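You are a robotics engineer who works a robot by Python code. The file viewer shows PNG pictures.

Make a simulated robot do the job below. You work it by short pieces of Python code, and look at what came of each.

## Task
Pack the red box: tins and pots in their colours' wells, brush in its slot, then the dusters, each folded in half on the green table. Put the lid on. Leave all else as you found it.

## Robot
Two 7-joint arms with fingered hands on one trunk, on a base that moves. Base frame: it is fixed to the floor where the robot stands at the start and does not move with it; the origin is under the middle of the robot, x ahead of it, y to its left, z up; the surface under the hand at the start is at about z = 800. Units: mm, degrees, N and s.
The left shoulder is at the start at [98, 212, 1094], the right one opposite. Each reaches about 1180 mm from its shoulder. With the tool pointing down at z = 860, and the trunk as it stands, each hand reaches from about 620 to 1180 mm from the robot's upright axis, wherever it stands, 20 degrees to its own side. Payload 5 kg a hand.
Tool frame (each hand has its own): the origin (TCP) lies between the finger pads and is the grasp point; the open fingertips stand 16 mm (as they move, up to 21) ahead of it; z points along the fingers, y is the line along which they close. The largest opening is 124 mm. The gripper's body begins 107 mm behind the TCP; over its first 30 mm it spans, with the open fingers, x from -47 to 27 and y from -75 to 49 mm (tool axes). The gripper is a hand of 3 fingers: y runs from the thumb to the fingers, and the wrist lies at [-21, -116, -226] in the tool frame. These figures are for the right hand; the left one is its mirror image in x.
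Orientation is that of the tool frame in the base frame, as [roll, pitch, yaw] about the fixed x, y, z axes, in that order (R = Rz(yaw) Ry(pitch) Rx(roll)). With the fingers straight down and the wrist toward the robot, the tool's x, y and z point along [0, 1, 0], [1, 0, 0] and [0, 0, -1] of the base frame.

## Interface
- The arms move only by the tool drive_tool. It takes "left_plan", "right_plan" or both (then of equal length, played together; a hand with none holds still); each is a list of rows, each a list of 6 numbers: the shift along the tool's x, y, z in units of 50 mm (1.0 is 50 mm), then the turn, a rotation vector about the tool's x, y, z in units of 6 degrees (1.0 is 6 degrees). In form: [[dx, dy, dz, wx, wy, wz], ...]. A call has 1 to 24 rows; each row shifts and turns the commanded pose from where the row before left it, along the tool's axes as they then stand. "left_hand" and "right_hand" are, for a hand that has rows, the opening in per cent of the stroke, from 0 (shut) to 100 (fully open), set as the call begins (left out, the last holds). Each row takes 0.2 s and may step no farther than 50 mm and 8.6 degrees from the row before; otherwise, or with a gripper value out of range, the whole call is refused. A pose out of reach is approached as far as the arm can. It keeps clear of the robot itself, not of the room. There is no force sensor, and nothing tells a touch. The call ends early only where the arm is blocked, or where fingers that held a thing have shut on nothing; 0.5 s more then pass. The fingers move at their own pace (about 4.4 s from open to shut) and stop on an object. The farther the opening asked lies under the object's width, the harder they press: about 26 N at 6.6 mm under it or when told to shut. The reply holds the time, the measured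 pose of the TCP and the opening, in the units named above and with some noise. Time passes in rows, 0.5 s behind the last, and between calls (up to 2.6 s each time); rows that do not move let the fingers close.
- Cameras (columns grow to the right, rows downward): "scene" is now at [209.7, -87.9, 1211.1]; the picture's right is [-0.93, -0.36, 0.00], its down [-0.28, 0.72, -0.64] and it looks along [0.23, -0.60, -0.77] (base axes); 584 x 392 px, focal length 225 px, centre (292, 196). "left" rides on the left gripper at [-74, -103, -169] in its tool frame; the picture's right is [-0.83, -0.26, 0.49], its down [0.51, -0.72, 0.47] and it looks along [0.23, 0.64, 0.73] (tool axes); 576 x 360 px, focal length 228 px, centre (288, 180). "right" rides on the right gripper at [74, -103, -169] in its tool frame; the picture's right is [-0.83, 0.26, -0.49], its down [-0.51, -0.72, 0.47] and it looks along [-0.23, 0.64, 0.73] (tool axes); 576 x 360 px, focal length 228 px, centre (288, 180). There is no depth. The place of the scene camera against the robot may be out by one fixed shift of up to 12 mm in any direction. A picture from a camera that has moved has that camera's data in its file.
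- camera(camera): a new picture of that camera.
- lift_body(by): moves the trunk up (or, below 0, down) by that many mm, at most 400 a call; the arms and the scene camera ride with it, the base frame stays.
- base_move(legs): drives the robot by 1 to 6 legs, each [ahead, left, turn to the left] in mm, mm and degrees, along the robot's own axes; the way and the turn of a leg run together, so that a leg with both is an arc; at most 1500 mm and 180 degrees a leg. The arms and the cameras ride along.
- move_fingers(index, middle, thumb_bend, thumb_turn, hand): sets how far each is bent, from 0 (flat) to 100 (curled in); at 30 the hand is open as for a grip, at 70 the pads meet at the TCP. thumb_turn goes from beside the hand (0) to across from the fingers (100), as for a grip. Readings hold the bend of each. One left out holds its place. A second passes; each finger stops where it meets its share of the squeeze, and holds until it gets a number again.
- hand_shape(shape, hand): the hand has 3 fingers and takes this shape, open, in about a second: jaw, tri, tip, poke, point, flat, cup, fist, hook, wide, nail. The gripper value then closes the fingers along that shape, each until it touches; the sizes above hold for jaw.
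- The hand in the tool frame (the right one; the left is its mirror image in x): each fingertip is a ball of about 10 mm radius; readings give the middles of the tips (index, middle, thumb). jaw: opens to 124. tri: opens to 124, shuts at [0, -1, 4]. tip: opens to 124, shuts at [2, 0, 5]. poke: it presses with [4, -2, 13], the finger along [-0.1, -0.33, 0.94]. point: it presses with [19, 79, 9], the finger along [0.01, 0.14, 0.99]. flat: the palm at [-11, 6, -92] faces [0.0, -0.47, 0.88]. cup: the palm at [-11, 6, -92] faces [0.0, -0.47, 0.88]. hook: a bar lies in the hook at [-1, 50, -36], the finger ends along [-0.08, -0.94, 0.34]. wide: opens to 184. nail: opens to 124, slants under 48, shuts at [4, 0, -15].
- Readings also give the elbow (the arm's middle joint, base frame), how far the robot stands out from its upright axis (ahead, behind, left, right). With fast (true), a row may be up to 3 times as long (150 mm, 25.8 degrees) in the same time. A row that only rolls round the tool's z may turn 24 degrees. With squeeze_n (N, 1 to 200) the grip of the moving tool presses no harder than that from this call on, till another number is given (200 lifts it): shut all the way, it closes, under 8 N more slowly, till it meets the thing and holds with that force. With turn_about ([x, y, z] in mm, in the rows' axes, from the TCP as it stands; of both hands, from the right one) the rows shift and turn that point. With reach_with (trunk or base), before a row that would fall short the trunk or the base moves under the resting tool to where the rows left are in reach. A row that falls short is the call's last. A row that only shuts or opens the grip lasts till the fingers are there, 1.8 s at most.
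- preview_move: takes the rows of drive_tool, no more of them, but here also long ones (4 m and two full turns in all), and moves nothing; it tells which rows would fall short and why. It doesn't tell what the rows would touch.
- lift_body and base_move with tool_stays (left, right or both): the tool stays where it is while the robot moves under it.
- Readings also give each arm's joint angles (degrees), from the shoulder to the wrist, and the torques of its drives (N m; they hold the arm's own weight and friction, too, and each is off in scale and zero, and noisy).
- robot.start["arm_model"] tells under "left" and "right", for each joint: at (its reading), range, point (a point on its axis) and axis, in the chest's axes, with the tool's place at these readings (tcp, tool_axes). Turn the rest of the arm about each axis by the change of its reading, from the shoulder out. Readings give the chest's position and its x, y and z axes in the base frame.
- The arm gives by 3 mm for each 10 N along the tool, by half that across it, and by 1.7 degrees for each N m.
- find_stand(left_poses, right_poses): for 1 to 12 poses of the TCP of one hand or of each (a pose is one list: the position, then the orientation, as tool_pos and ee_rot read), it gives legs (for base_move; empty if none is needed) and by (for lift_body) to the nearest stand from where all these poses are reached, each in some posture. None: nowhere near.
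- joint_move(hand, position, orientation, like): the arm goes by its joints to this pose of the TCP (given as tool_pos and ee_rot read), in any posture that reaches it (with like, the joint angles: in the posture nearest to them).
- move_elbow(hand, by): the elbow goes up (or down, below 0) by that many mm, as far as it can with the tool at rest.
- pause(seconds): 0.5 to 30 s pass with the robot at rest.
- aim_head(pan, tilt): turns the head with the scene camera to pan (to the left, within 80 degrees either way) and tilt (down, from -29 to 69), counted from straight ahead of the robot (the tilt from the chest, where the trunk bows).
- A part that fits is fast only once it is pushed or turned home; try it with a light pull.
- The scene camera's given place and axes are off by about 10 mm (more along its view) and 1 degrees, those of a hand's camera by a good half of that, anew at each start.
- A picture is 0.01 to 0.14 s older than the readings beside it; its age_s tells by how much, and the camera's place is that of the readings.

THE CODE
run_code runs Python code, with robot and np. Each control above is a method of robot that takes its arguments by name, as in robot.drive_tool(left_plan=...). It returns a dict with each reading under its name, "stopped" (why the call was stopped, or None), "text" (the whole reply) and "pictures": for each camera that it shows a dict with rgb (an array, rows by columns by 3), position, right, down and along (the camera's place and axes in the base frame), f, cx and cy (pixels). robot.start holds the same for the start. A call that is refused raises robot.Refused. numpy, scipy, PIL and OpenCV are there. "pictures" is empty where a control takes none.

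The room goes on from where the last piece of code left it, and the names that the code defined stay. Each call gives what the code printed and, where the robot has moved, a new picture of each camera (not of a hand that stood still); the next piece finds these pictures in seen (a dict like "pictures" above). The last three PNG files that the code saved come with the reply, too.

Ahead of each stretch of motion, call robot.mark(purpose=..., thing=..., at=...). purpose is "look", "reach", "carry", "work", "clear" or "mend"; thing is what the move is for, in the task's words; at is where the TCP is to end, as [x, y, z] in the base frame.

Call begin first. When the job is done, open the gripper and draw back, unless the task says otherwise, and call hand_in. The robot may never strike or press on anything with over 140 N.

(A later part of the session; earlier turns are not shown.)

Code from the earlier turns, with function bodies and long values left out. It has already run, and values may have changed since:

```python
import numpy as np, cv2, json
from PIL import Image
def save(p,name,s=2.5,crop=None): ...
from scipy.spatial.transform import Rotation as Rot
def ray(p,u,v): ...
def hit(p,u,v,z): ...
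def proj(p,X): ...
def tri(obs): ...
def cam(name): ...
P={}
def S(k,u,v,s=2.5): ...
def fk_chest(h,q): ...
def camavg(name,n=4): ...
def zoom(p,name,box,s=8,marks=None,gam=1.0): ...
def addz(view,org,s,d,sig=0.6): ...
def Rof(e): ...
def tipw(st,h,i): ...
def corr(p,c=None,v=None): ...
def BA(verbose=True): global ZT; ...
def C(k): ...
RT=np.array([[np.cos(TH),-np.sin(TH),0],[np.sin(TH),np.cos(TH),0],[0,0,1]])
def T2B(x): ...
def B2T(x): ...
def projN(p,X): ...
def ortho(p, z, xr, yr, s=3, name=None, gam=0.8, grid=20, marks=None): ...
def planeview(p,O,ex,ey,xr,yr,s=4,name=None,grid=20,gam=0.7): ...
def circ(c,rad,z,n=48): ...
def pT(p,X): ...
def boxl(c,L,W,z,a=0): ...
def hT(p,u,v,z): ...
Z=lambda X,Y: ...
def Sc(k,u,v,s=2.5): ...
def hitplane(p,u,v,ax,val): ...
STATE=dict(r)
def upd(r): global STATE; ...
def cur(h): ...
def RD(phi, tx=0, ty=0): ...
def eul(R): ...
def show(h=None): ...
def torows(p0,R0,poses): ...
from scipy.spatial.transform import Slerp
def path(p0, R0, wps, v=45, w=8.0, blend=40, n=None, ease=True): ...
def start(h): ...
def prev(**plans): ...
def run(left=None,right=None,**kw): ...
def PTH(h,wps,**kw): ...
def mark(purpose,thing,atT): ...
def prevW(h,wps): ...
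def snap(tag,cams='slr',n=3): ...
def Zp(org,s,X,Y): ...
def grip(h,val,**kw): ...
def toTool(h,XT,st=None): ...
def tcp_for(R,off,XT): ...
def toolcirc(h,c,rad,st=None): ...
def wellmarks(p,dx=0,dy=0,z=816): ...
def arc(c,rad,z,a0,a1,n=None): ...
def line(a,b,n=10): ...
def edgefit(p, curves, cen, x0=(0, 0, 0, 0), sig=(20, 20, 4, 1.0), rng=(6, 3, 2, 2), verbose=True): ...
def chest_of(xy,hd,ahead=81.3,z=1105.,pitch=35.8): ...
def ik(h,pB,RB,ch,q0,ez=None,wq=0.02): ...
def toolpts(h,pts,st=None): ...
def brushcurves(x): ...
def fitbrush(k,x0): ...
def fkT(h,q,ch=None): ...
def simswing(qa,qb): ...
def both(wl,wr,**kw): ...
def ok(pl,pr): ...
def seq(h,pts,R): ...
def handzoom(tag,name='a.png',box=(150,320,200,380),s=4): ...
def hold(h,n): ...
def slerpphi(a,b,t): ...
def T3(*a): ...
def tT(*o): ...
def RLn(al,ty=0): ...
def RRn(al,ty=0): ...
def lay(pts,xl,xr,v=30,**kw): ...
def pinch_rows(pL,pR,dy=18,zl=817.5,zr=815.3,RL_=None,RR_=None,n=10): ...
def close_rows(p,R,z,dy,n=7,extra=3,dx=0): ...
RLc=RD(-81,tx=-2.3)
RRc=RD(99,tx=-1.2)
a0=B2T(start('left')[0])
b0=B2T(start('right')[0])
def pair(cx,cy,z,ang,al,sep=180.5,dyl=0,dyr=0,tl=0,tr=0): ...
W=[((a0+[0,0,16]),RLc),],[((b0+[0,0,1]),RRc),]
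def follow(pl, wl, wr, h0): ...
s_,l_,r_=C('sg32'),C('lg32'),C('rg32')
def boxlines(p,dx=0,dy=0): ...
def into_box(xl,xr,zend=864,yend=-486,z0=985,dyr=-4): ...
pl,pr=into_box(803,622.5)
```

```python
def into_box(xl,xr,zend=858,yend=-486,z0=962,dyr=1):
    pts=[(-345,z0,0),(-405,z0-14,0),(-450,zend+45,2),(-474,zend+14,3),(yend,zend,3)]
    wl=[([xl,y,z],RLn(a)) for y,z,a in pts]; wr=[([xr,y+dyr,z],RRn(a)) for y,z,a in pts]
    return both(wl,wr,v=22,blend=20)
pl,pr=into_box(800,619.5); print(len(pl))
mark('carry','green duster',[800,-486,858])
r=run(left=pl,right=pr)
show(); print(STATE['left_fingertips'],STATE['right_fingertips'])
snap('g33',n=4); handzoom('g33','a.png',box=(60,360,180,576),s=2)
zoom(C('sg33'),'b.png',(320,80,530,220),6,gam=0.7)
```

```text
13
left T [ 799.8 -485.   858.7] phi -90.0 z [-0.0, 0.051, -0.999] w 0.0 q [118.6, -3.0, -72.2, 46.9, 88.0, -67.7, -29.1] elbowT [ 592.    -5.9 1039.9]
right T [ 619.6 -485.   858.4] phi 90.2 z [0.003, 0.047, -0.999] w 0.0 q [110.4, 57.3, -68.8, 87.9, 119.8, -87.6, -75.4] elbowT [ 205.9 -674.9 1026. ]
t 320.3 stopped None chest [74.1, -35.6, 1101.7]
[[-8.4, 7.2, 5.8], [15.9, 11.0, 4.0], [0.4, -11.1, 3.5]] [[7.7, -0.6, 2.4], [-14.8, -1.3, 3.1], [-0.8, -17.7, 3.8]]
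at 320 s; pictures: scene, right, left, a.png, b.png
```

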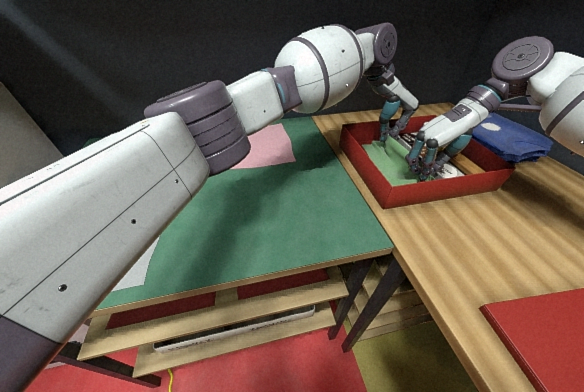

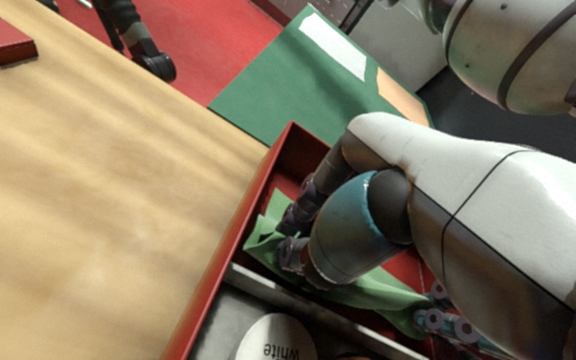

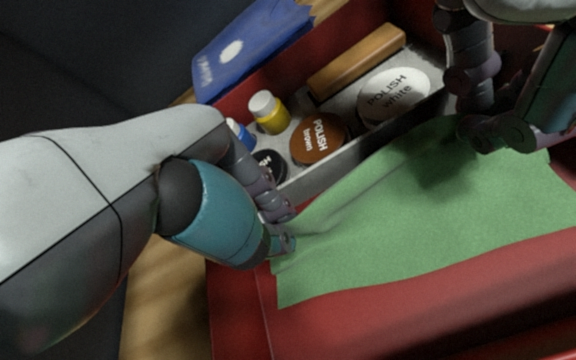

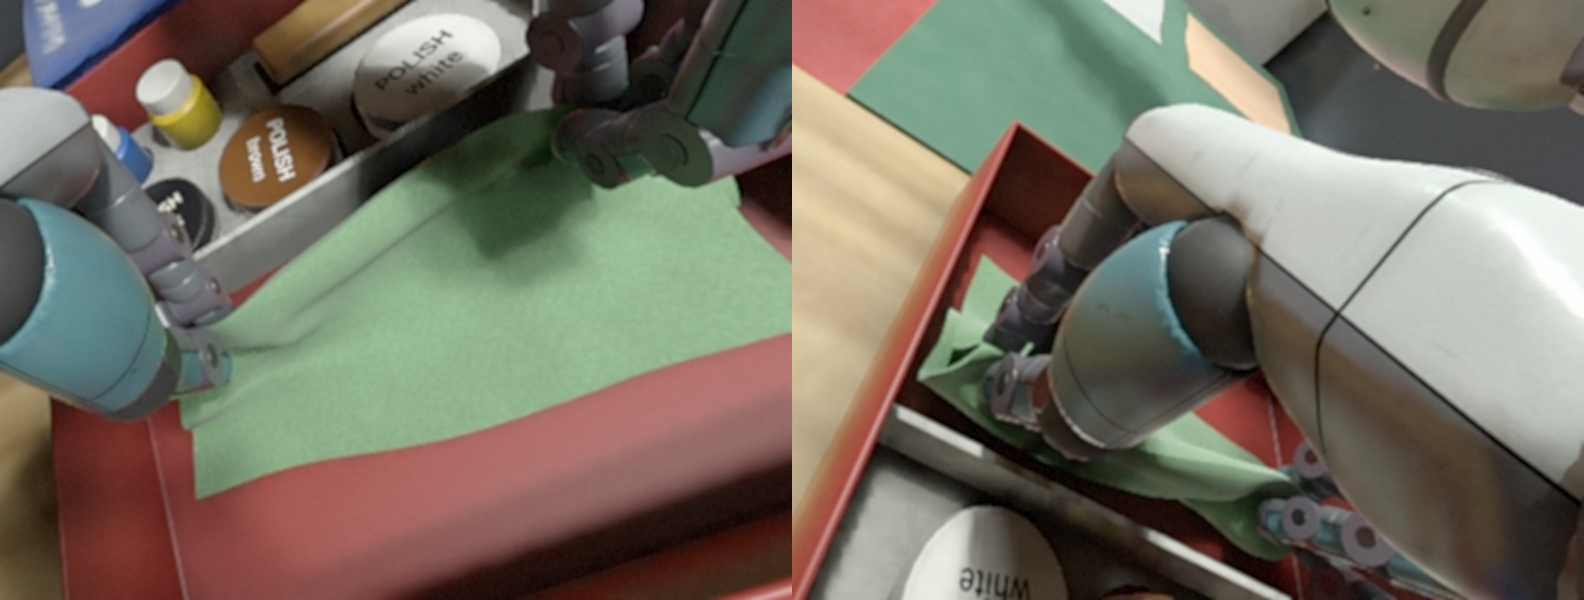

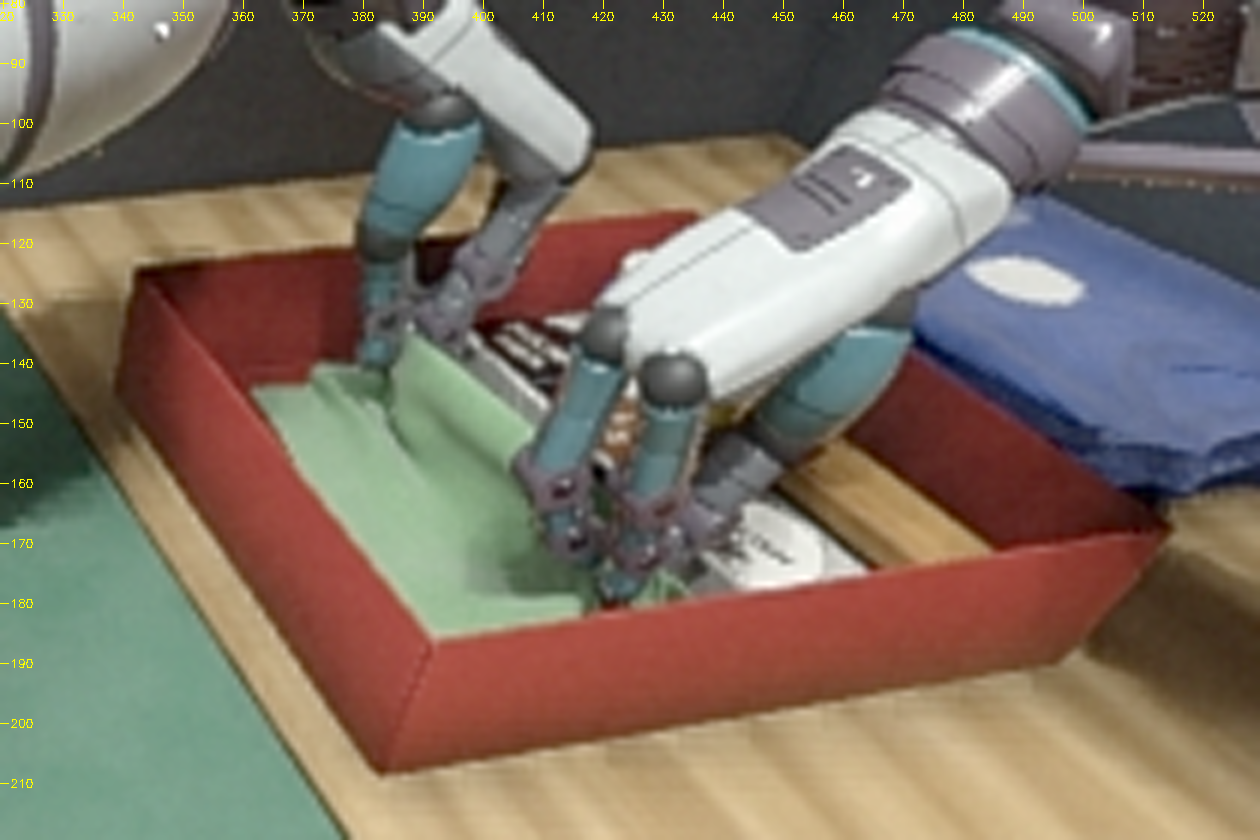

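```python
def release_box(xl,xr,yend=-486,zend=858,dyr=1,op=16):
    pts=[(0,0,3),(0,0,3),(-1,2,3),(-2,6,3),(-3,14,3),(-2,30,2),(4,52,1),(14,76,0),(26,96,0)]
    pl=[(T2B([xl,yend+y,zend+z]),RLn(a)) for y,z,a in pts]; pr=[(T2B([xr,yend+y+dyr,zend+z]),RRn(a)) for y,z,a in pts]
    return run(left=pl,right=pr,left_hand=op,right_hand=op)
mark('clear','green duster',[800,-460,954])
r=release_box(800,619.5); show()
snap('g34',n=5)
ortho(C('lg34'),812,(560,890),(-560,-340),3,'a.png',gam=0.9)
ortho(C('rg34'),812,(560,890),(-560,-340),3,'b.png',gam=0.6)
zoom(C('sg34'),'c.png',(320,80,530,220),6,gam=0.7)
```

```text
left T [ 800.2 -459.   954.6] phi -90.1 z [0.003, -0.002, -1.0] w 20.0 q [126.7, 2.9, -77.8, 53.8, 98.9, -66.5, -26.1] elbowT [ 610.    39.4 1104.9]
right T [ 619.6 -457.4  954.1] phi 90.2 z [0.002, 0.0, -1.0] w 19.7 q [117.2, 55.3, -66.5, 90.6, 119.9, -92.5, -66.2] elbowT [ 225.5 -671.3 1059.1]
t 324.0 stopped None chest [73.8, -35.9, 1102.6]
at 324 s; pictures: scene, right, left, a.png, b.png, c.png
```

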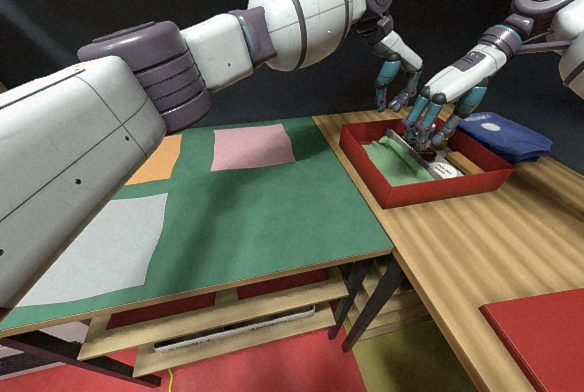

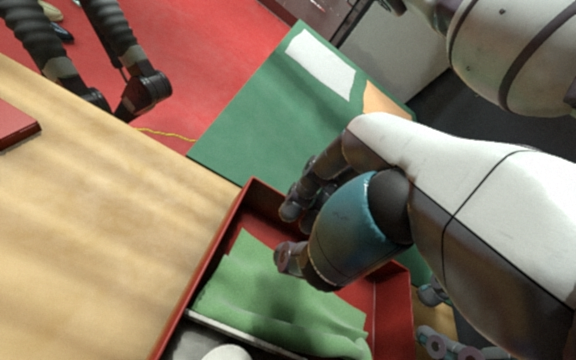

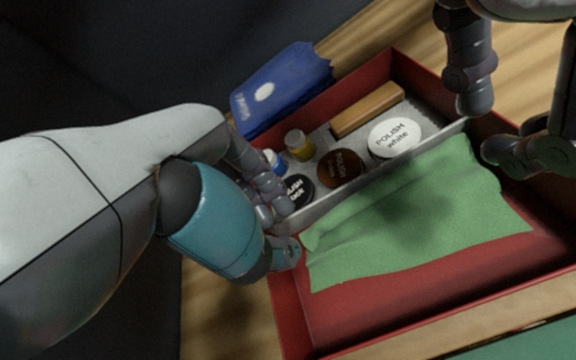

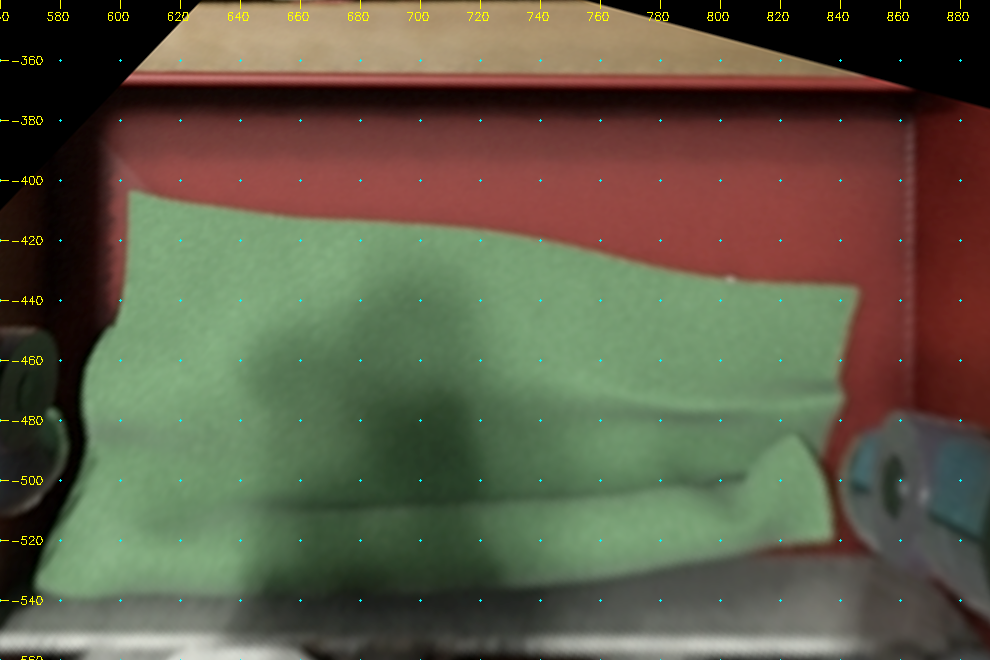

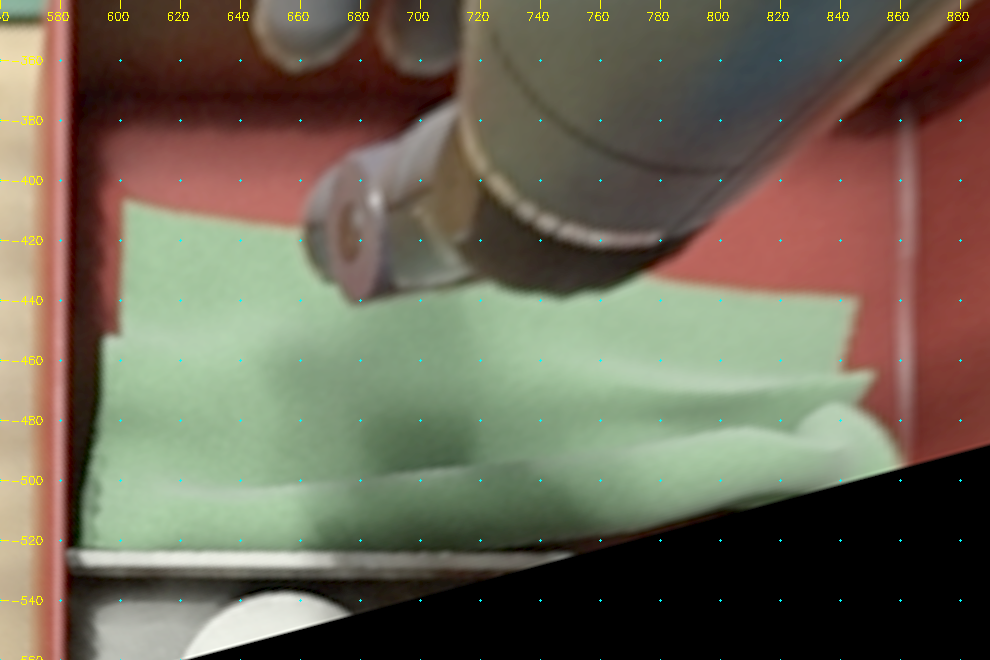

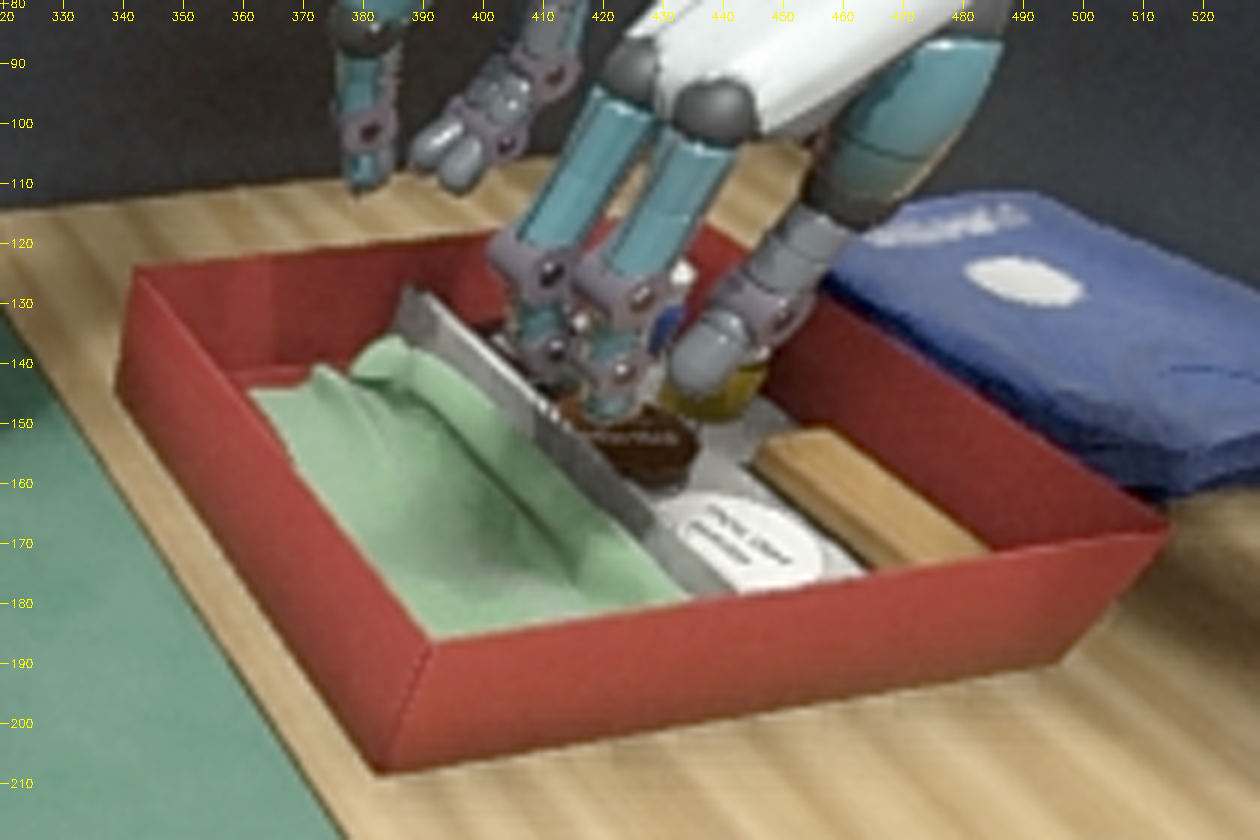

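```python
snap('g34',n=12)
zoom(C('rg34'),'a.png',(180,215,390,360),6.5,gam=0.55)
zoom(C('lg34'),'b.png',(285,120,545,305),5.5,gam=0.7)
```

```text
at 324 s; pictures: a.png, b.png
```

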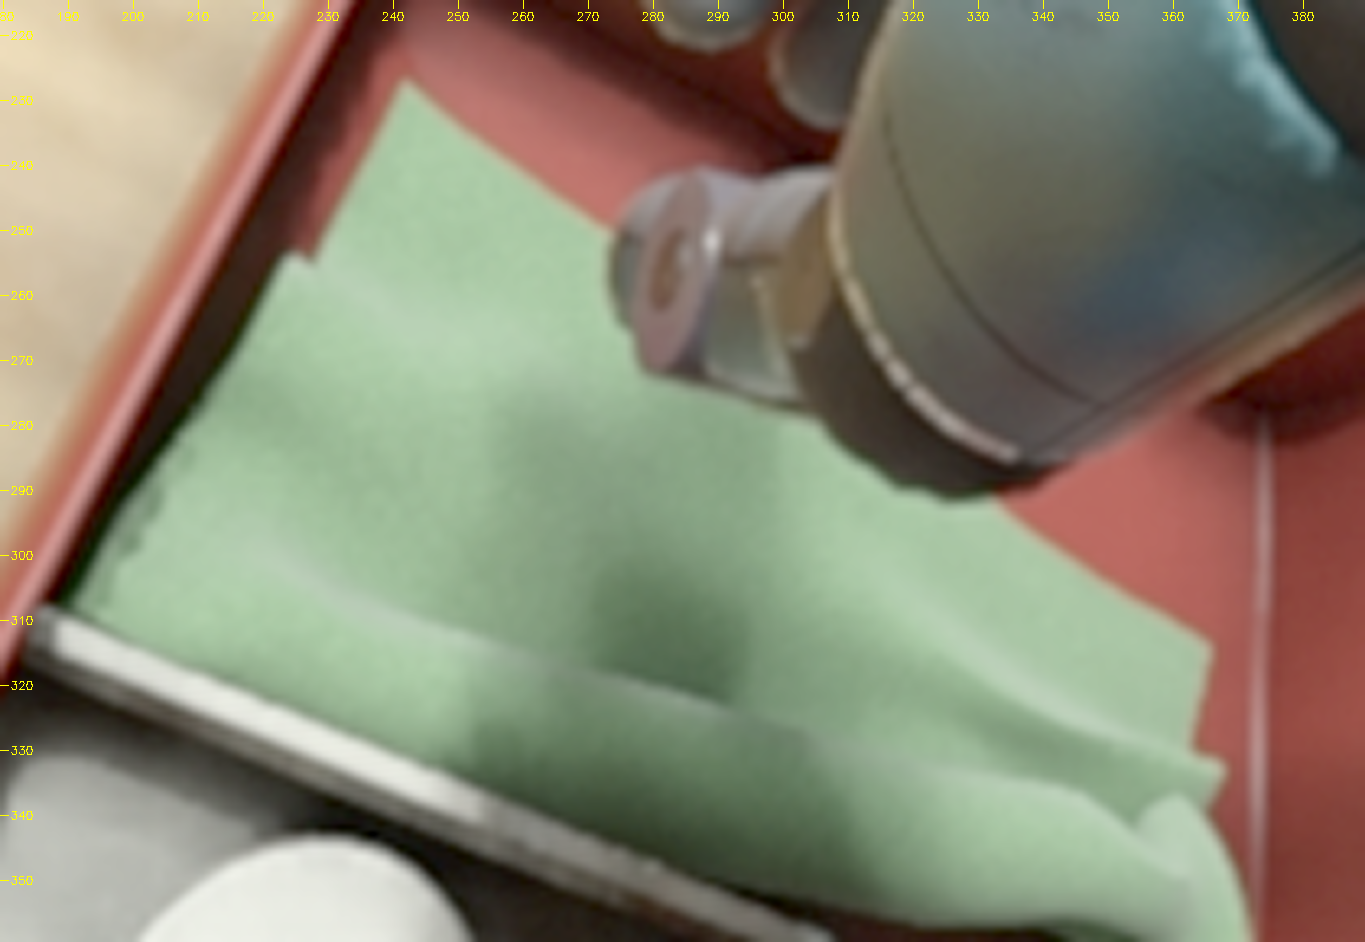

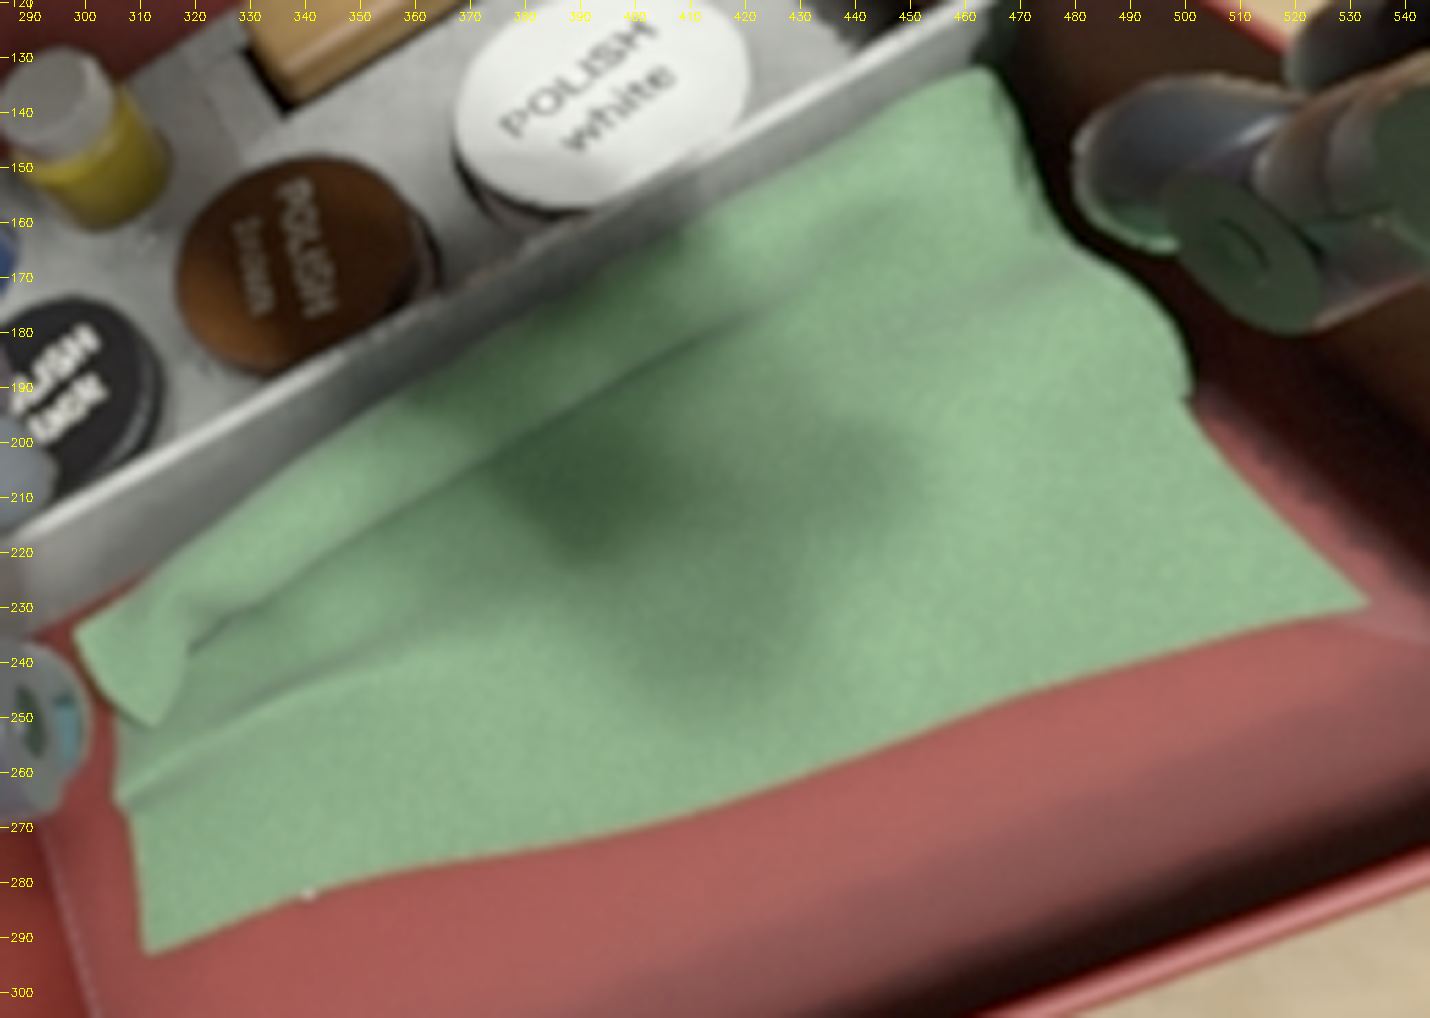

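```python
snap('g34',n=30)
def enh(k,name,z=810,xr=(570,880),yr=(-545,-385),s=4):
    p=C(k); xs=xr[0]+(np.arange(int((xr[1]-xr[0])*s))+.5)/s; ys=yr[1]-(np.arange(int((yr[1]-yr[0])*s))+.5)/s
    X,Y=np.meshgrid(xs,ys); W=np.stack([X,Y,np.full_like(X,z)],-1)@RT.T
    uv=projN(p,W).astype(np.float32); g=cv2.remap(p['rgb'].astype(np.float32),uv[...,0],uv[...,1],cv2.INTER_CUBIC)
    a=cv2.GaussianBlur(np.log(g.mean(-1)+5),(0,0),4); d=np.gradient(a,axis=0)*s
    im=np.clip(128+d*9000,0,255).astype(np.uint8); im=np.dstack([im]*3)
    for y in range(int(np.ceil(yr[0]/20)*20),yr[1],20): cv2.putText(im,str(y),(2,int((yr[1]-y)*s)+4),0,0.45,(255,255,0),1)
    for x in range(int(np.ceil(xr[0]/20)*20),xr[1],20): cv2.putText(im,str(x),(int((x-xr[0])*s)-14,14),0,0.45,(255,255,0),1)
    Image.fromarray(im).save(name)
enh('lg34','a.png'); enh('rg34','b.png'); enh('lg26','c.png',806,(500,810),(-100,80))
```

```text
code131:6: RuntimeWarning: invalid value encountered in log
  a=cv2.GaussianBlur(np.log(g.mean(-1)+5),(0,0),4); d=np.gradient(a,axis=0)*s
code131:7: RuntimeWarning: invalid value encountered in cast
  im=np.clip(128+d*9000,0,255).astype(np.uint8); im=np.dstack([im]*3)
at 324 s; pictures: a.png, b.png, c.png
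```

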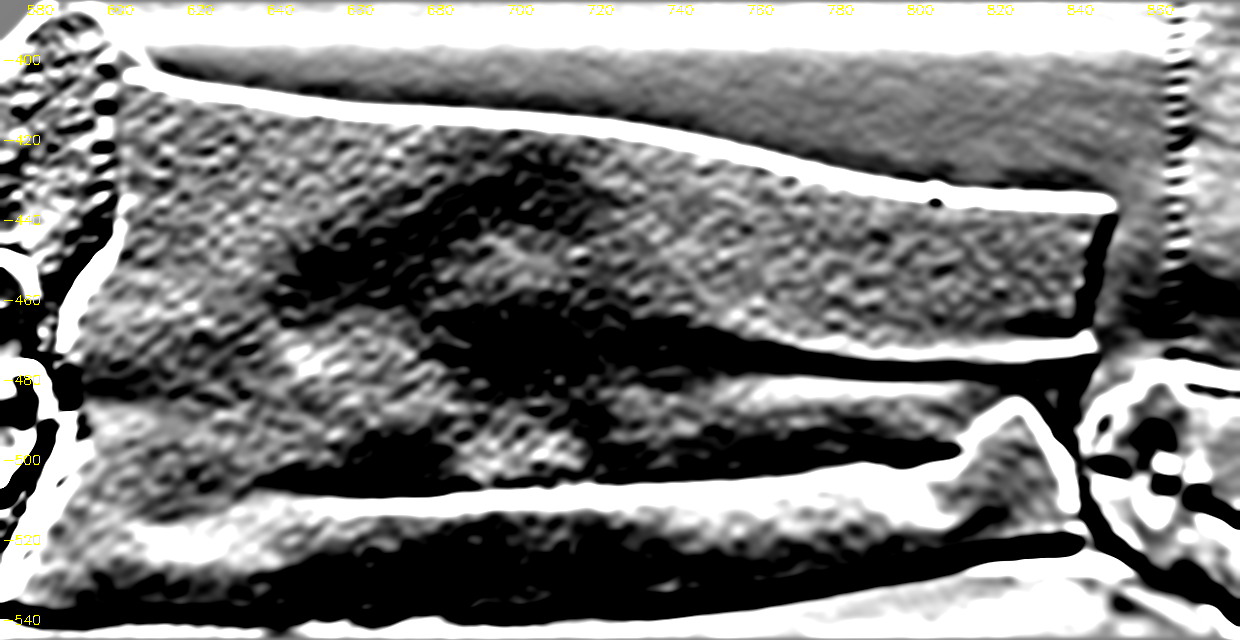

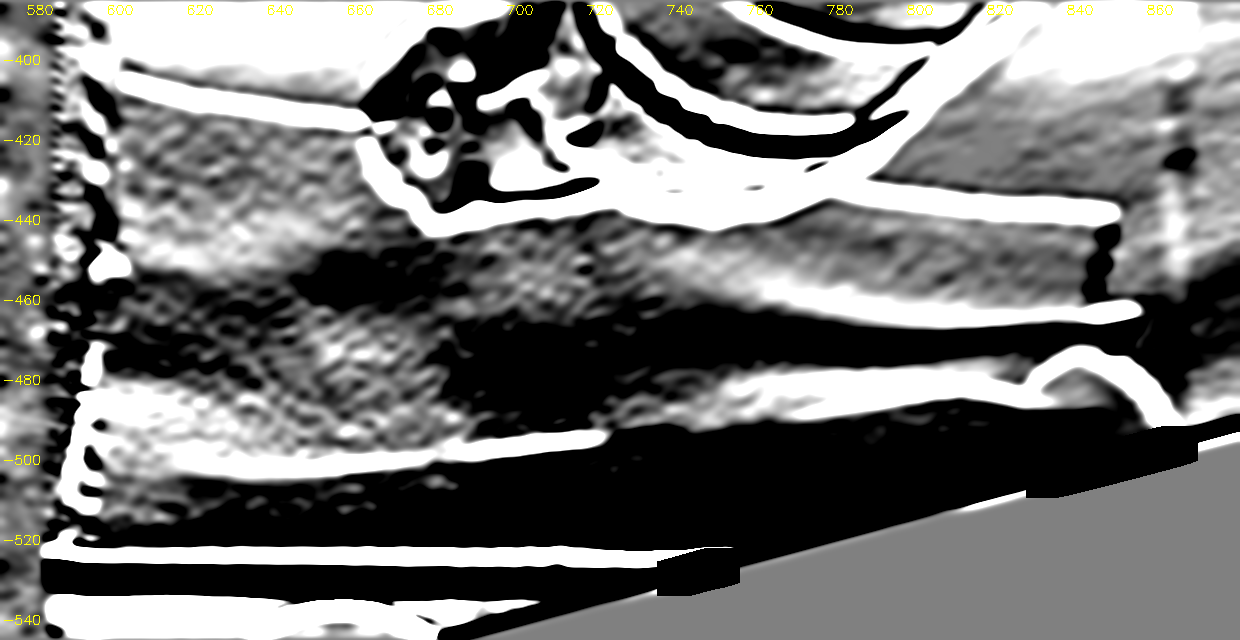

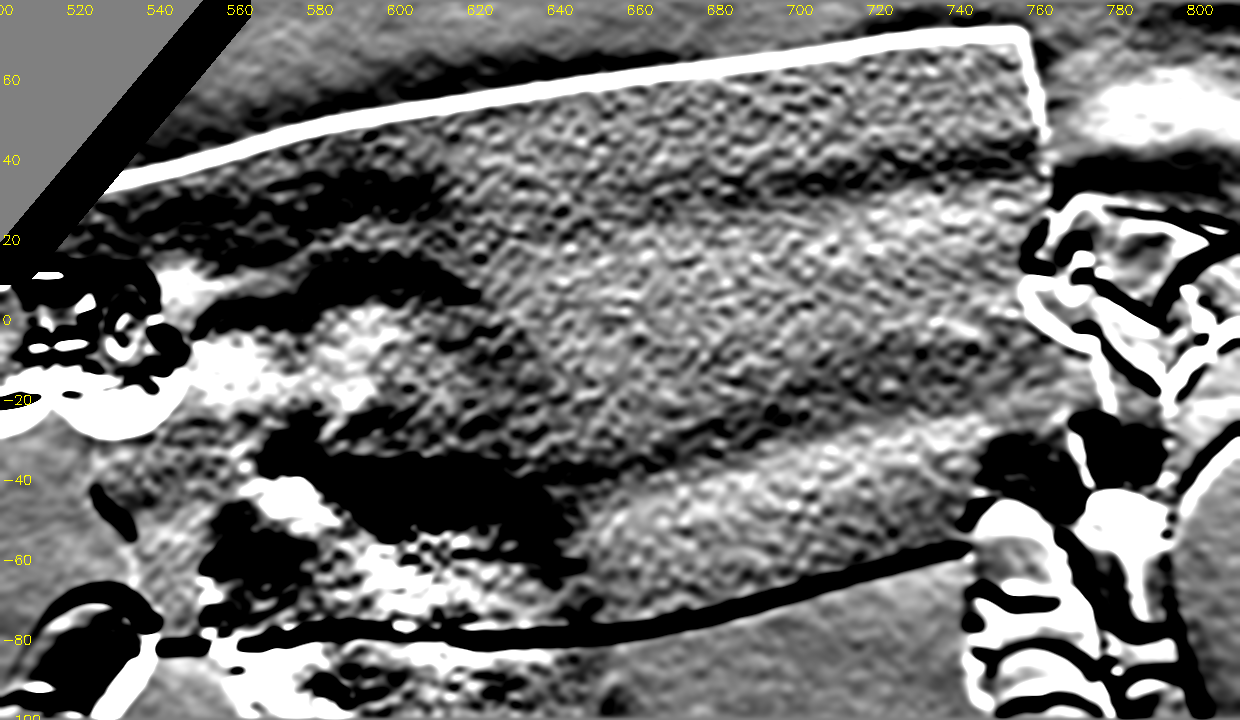

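```python
def sideview(k,h,name,dx=0,s=5):
    p=C(k); st=P[k]['st']; p0=np.array(st[h+'_tool_pos']); R=Rof(st[h+'_ee_rot'])
    ys=np.arange(-110,110,1/s); zs=np.arange(-130,25,1/s); Y,Z=np.meshgrid(ys,zs)
    W=p0+np.stack([np.full_like(Y,dx),Y,Z],-1)@R.T; uv=projN(p,W).astype(np.float32)
    im=cv2.remap(p['rgb'],uv[...,0],uv[...,1],cv2.INTER_CUBIC); im=(255*(im/255.)**0.7).astype(np.uint8)
    for y in range(-100,110,10):
        for z in range(-120,25,10): cv2.circle(im,(int((y+110)*s),int((z+130)*s)),1,(0,255,255),-1)
        cv2.putText(im,str(y),(int((y+110)*s)-12,12),0,0.4,(255,255,0),1)
    for z in range(-120,25,10): cv2.putText(im,str(z),(2,int((z+130)*s)+4),0,0.4,(255,255,0),1)
    Image.fromarray(im).save(name); print(st[h+'_fingertips'])
sideview('sg32','right','a.png',3); sideview('sg34','right','b.png',3)
```

```text
[[7.7, -0.6, 2.4], [-14.8, -1.3, 3.1], [-0.8, -17.7, 3.8]]
[[9.0, 19.9, 5.6], [-15.5, 19.3, 4.7], [-0.4, -21.2, 2.5]]
at 324 s; pictures: a.png, b.png
```

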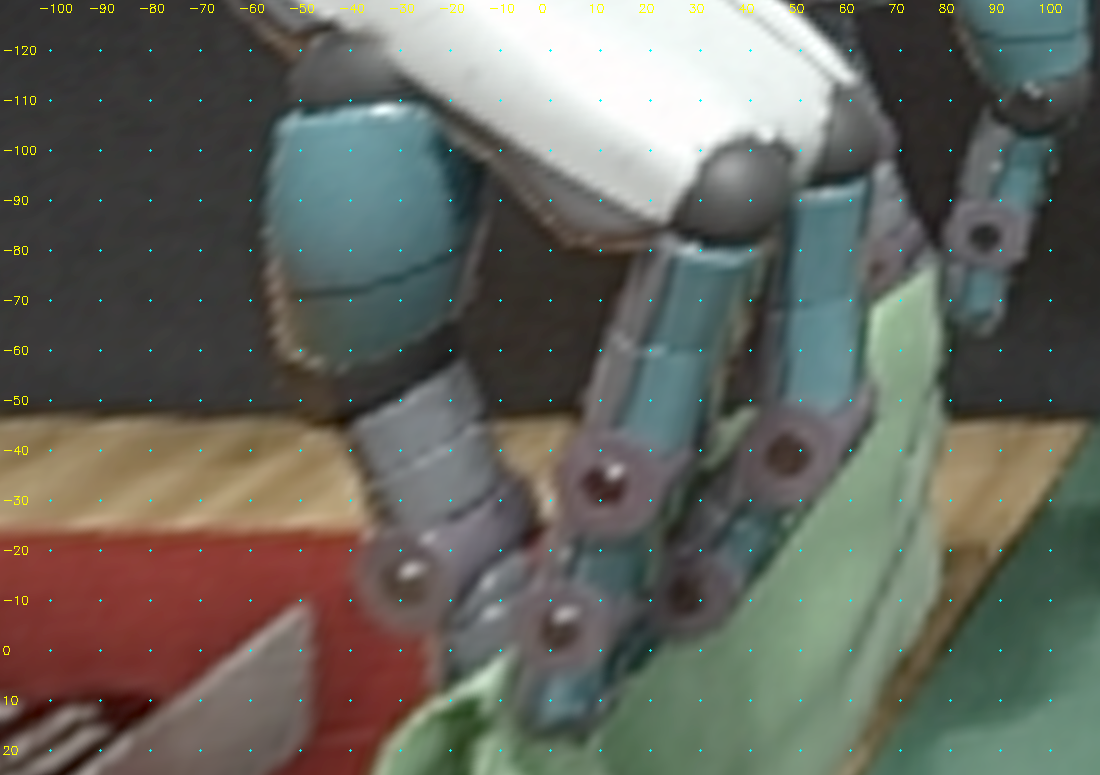

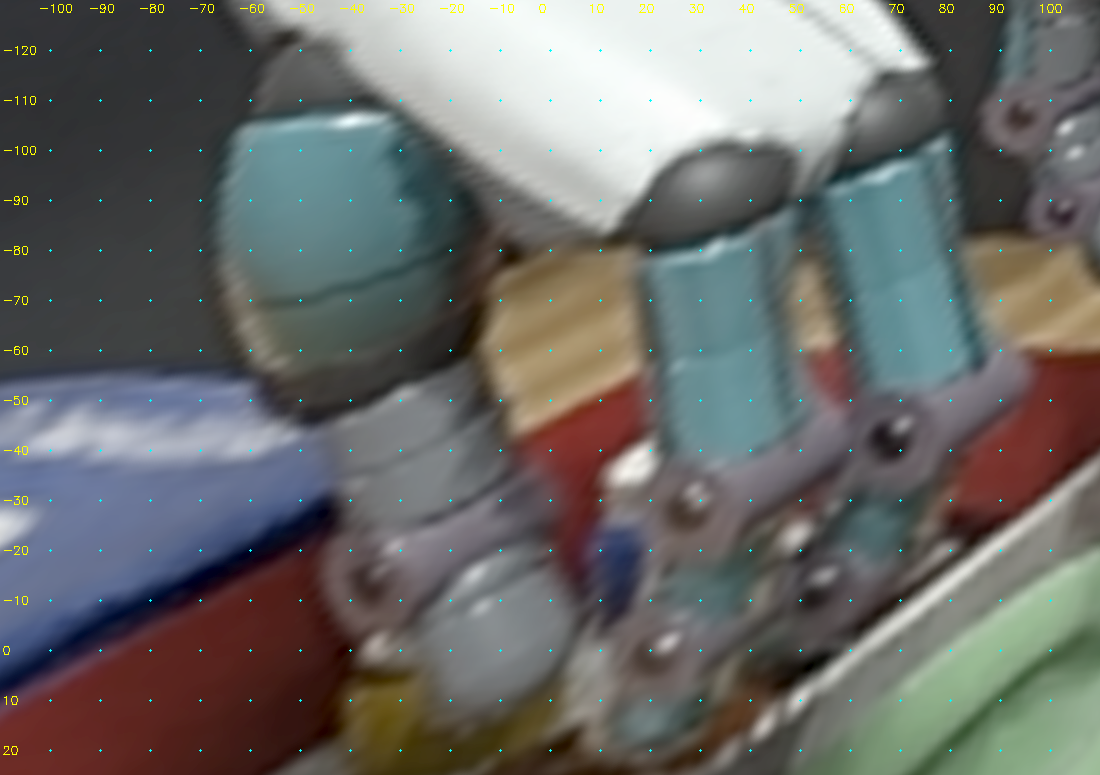

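```python
sideview('sg9','right','a.png',12); sideview('sg11','right','b.png',10); print(B2T(C('sg9')['position']))
```

```text
[[8.8, 35.0, 4.8], [-14.8, 35.1, 5.0], [-0.4, -37.2, 4.1]]
[[4.9, -0.1, 4.4], [-15.3, -2.9, 2.7], [-1.4, -19.0, 2.4]]
[ 263.9  -70.8 1207.4]
at 324 s; pictures: a.png, b.png
```

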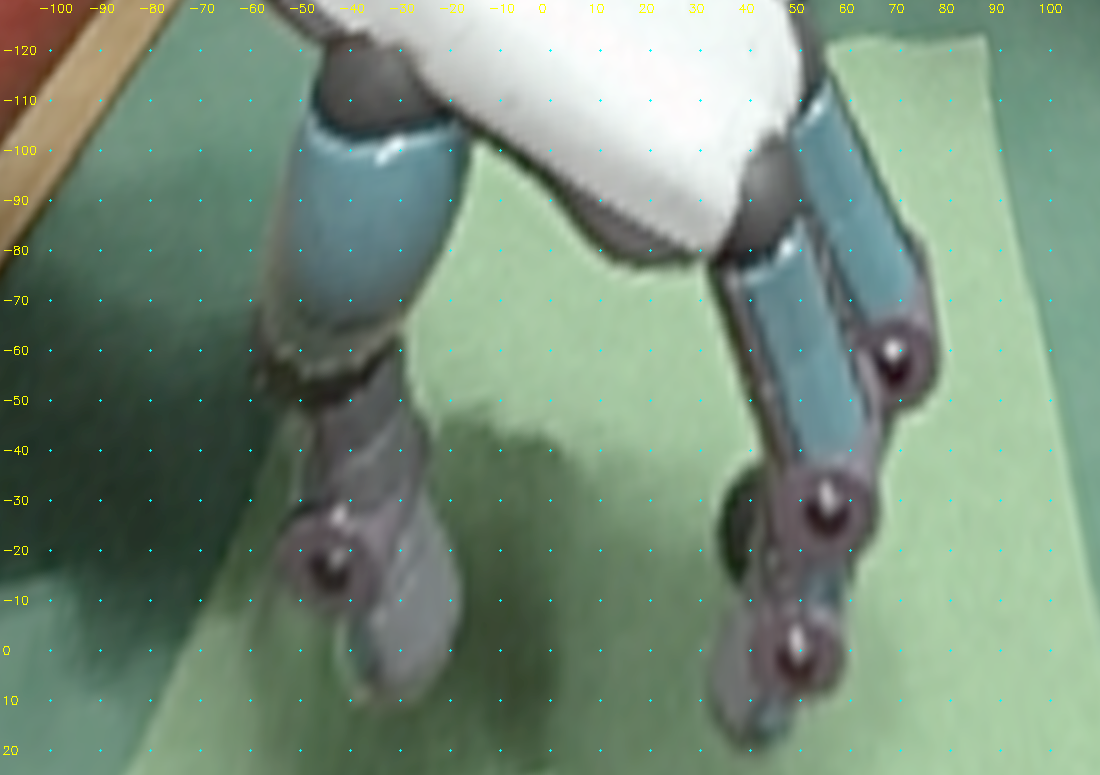

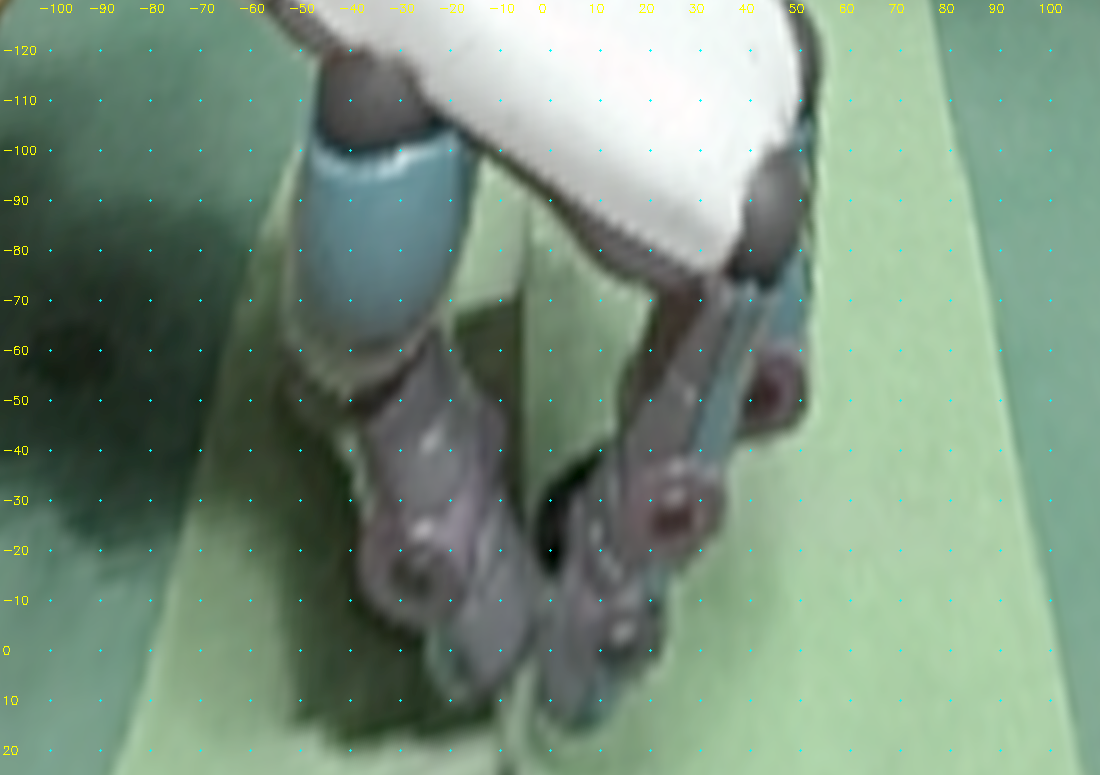

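```python
a=[815,-444]; b=[630,-430]
pl,pr=both([([*a,875],RLn(0)),([*a,822],RLn(0))],[([*b,875],RRn(7)),([*b,820],RRn(7))],v=26,blend=15)
if ok(pl,pr):
    mark('mend','green duster',[*a,822])
    r=run(left=pl,right=pr,left_hand=0,right_hand=0,squeeze_n=8); show()
    print(STATE['left_fingertips'],STATE['right_fingertips'])
    snap('g35',n=3); handzoom('g35','a.png',box=(130,330,200,440),s=3)
```

```text
left T [ 814.1 -442.5  825.5] phi -90.0 z [0.003, -0.005, -1.0] w 0.0 q [118.5, 4.8, -80.8, 54.3, 96.7, -59.5, -30.4] elbowT [ 611.1   55.8 1036. ]
right T [ 629.1 -429.   824.9] phi 90.2 z [0.001, 0.122, -0.993] w 0.0 q [106.4, 54.7, -68.7, 89.5, 121.0, -82.2, -74.5] elbowT [ 219.1 -665.2 1001.9]
t 325.9 stopped None chest [72.4, -34.9, 1103.3]
[[-9.2, 7.8, 4.5], [15.9, 2.9, 4.7], [0.0, -6.8, 3.3]] [[8.2, 5.5, 5.1], [-16.0, 4.2, 3.4], [-0.5, -7.2, 3.1]]
at 327 s; pictures: scene, right, left, a.png
```

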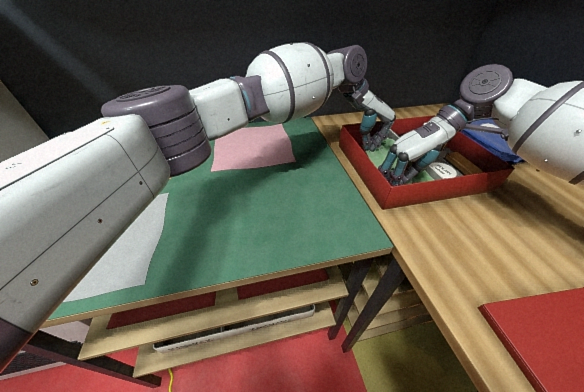

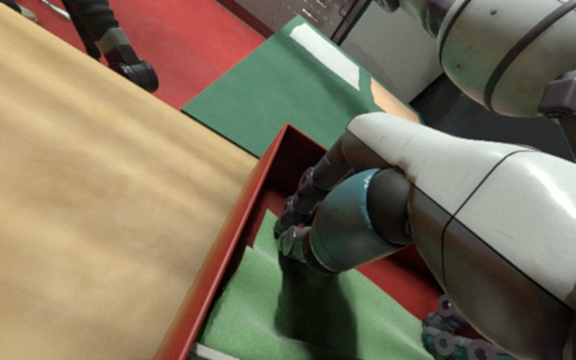

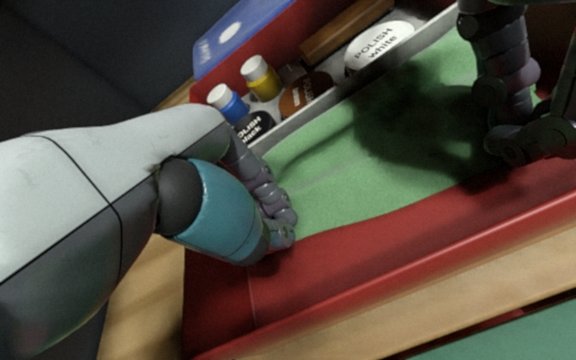

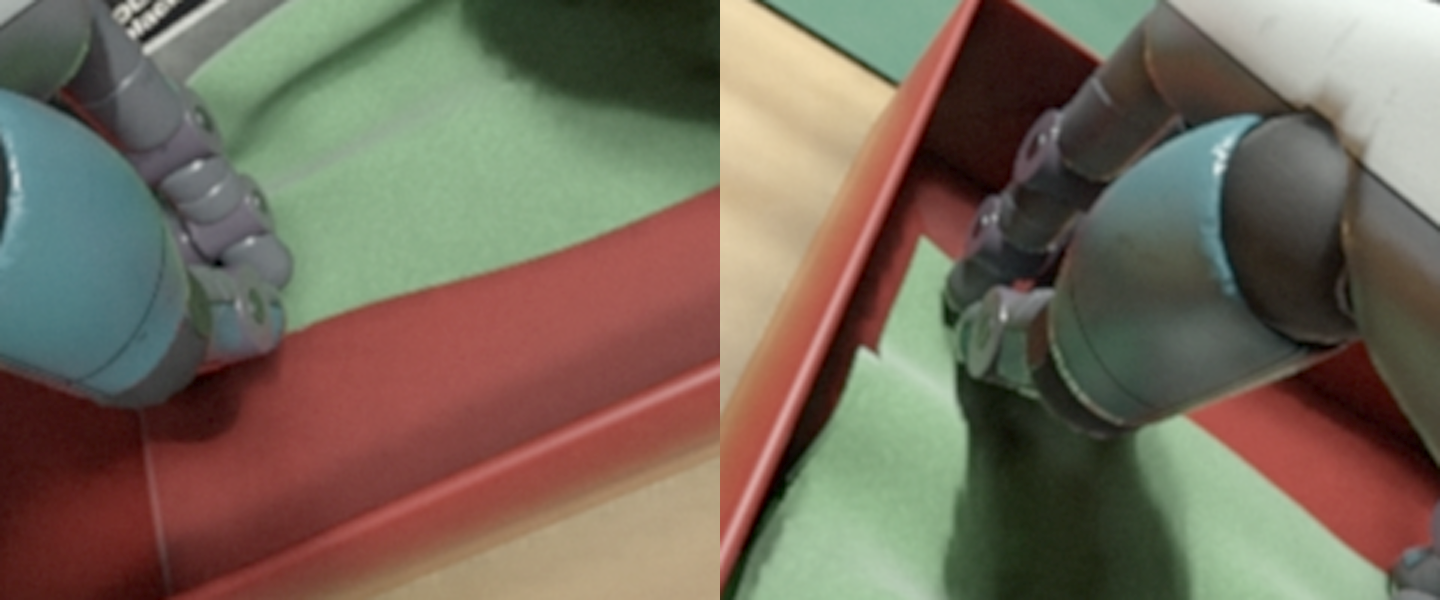

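```python
e=np.array([0,0.1,0.3,0.55,0.8,1.0])
pl=[(T2B([815,-444-28*t,824.3]),RLn(-5*t)) for t in e]; pr=[(T2B([630,-430-36*t,823.7]),RRn(7-7*t)) for t in e]
r=run(left=pl,right=pr); show()
snap('g36',n=6)
zoom(C('rg36'),'a.png',(190,160,450,360),5,gam=0.55)
zoom(C('lg36'),'b.png',(240,100,576,330),4,gam=0.6)
zoom(C('sg36'),'c.png',(320,80,530,220),6,gam=0.7,marks=boxlines(C('sg36')))
```

```text
left T [ 814.7 -470.1  826.2] phi -90.1 z [0.002, -0.087, -0.996] w 0.0 q [116.9, 3.1, -78.1, 52.2, 97.1, -56.4, -32.7] elbowT [ 606.3   42.9 1023.9]
right T [ 629.7 -465.8  824.8] phi 90.1 z [-0.002, 0.002, -1.0] w 0.0 q [108.4, 55.2, -69.5, 88.6, 115.6, -85.3, -74.1] elbowT [ 218.9 -667.4 1013. ]
t 331.4 stopped None chest [73.4, -35.2, 1103.1]
at 332 s; pictures: scene, right, left, a.png, b.png, c.png
```

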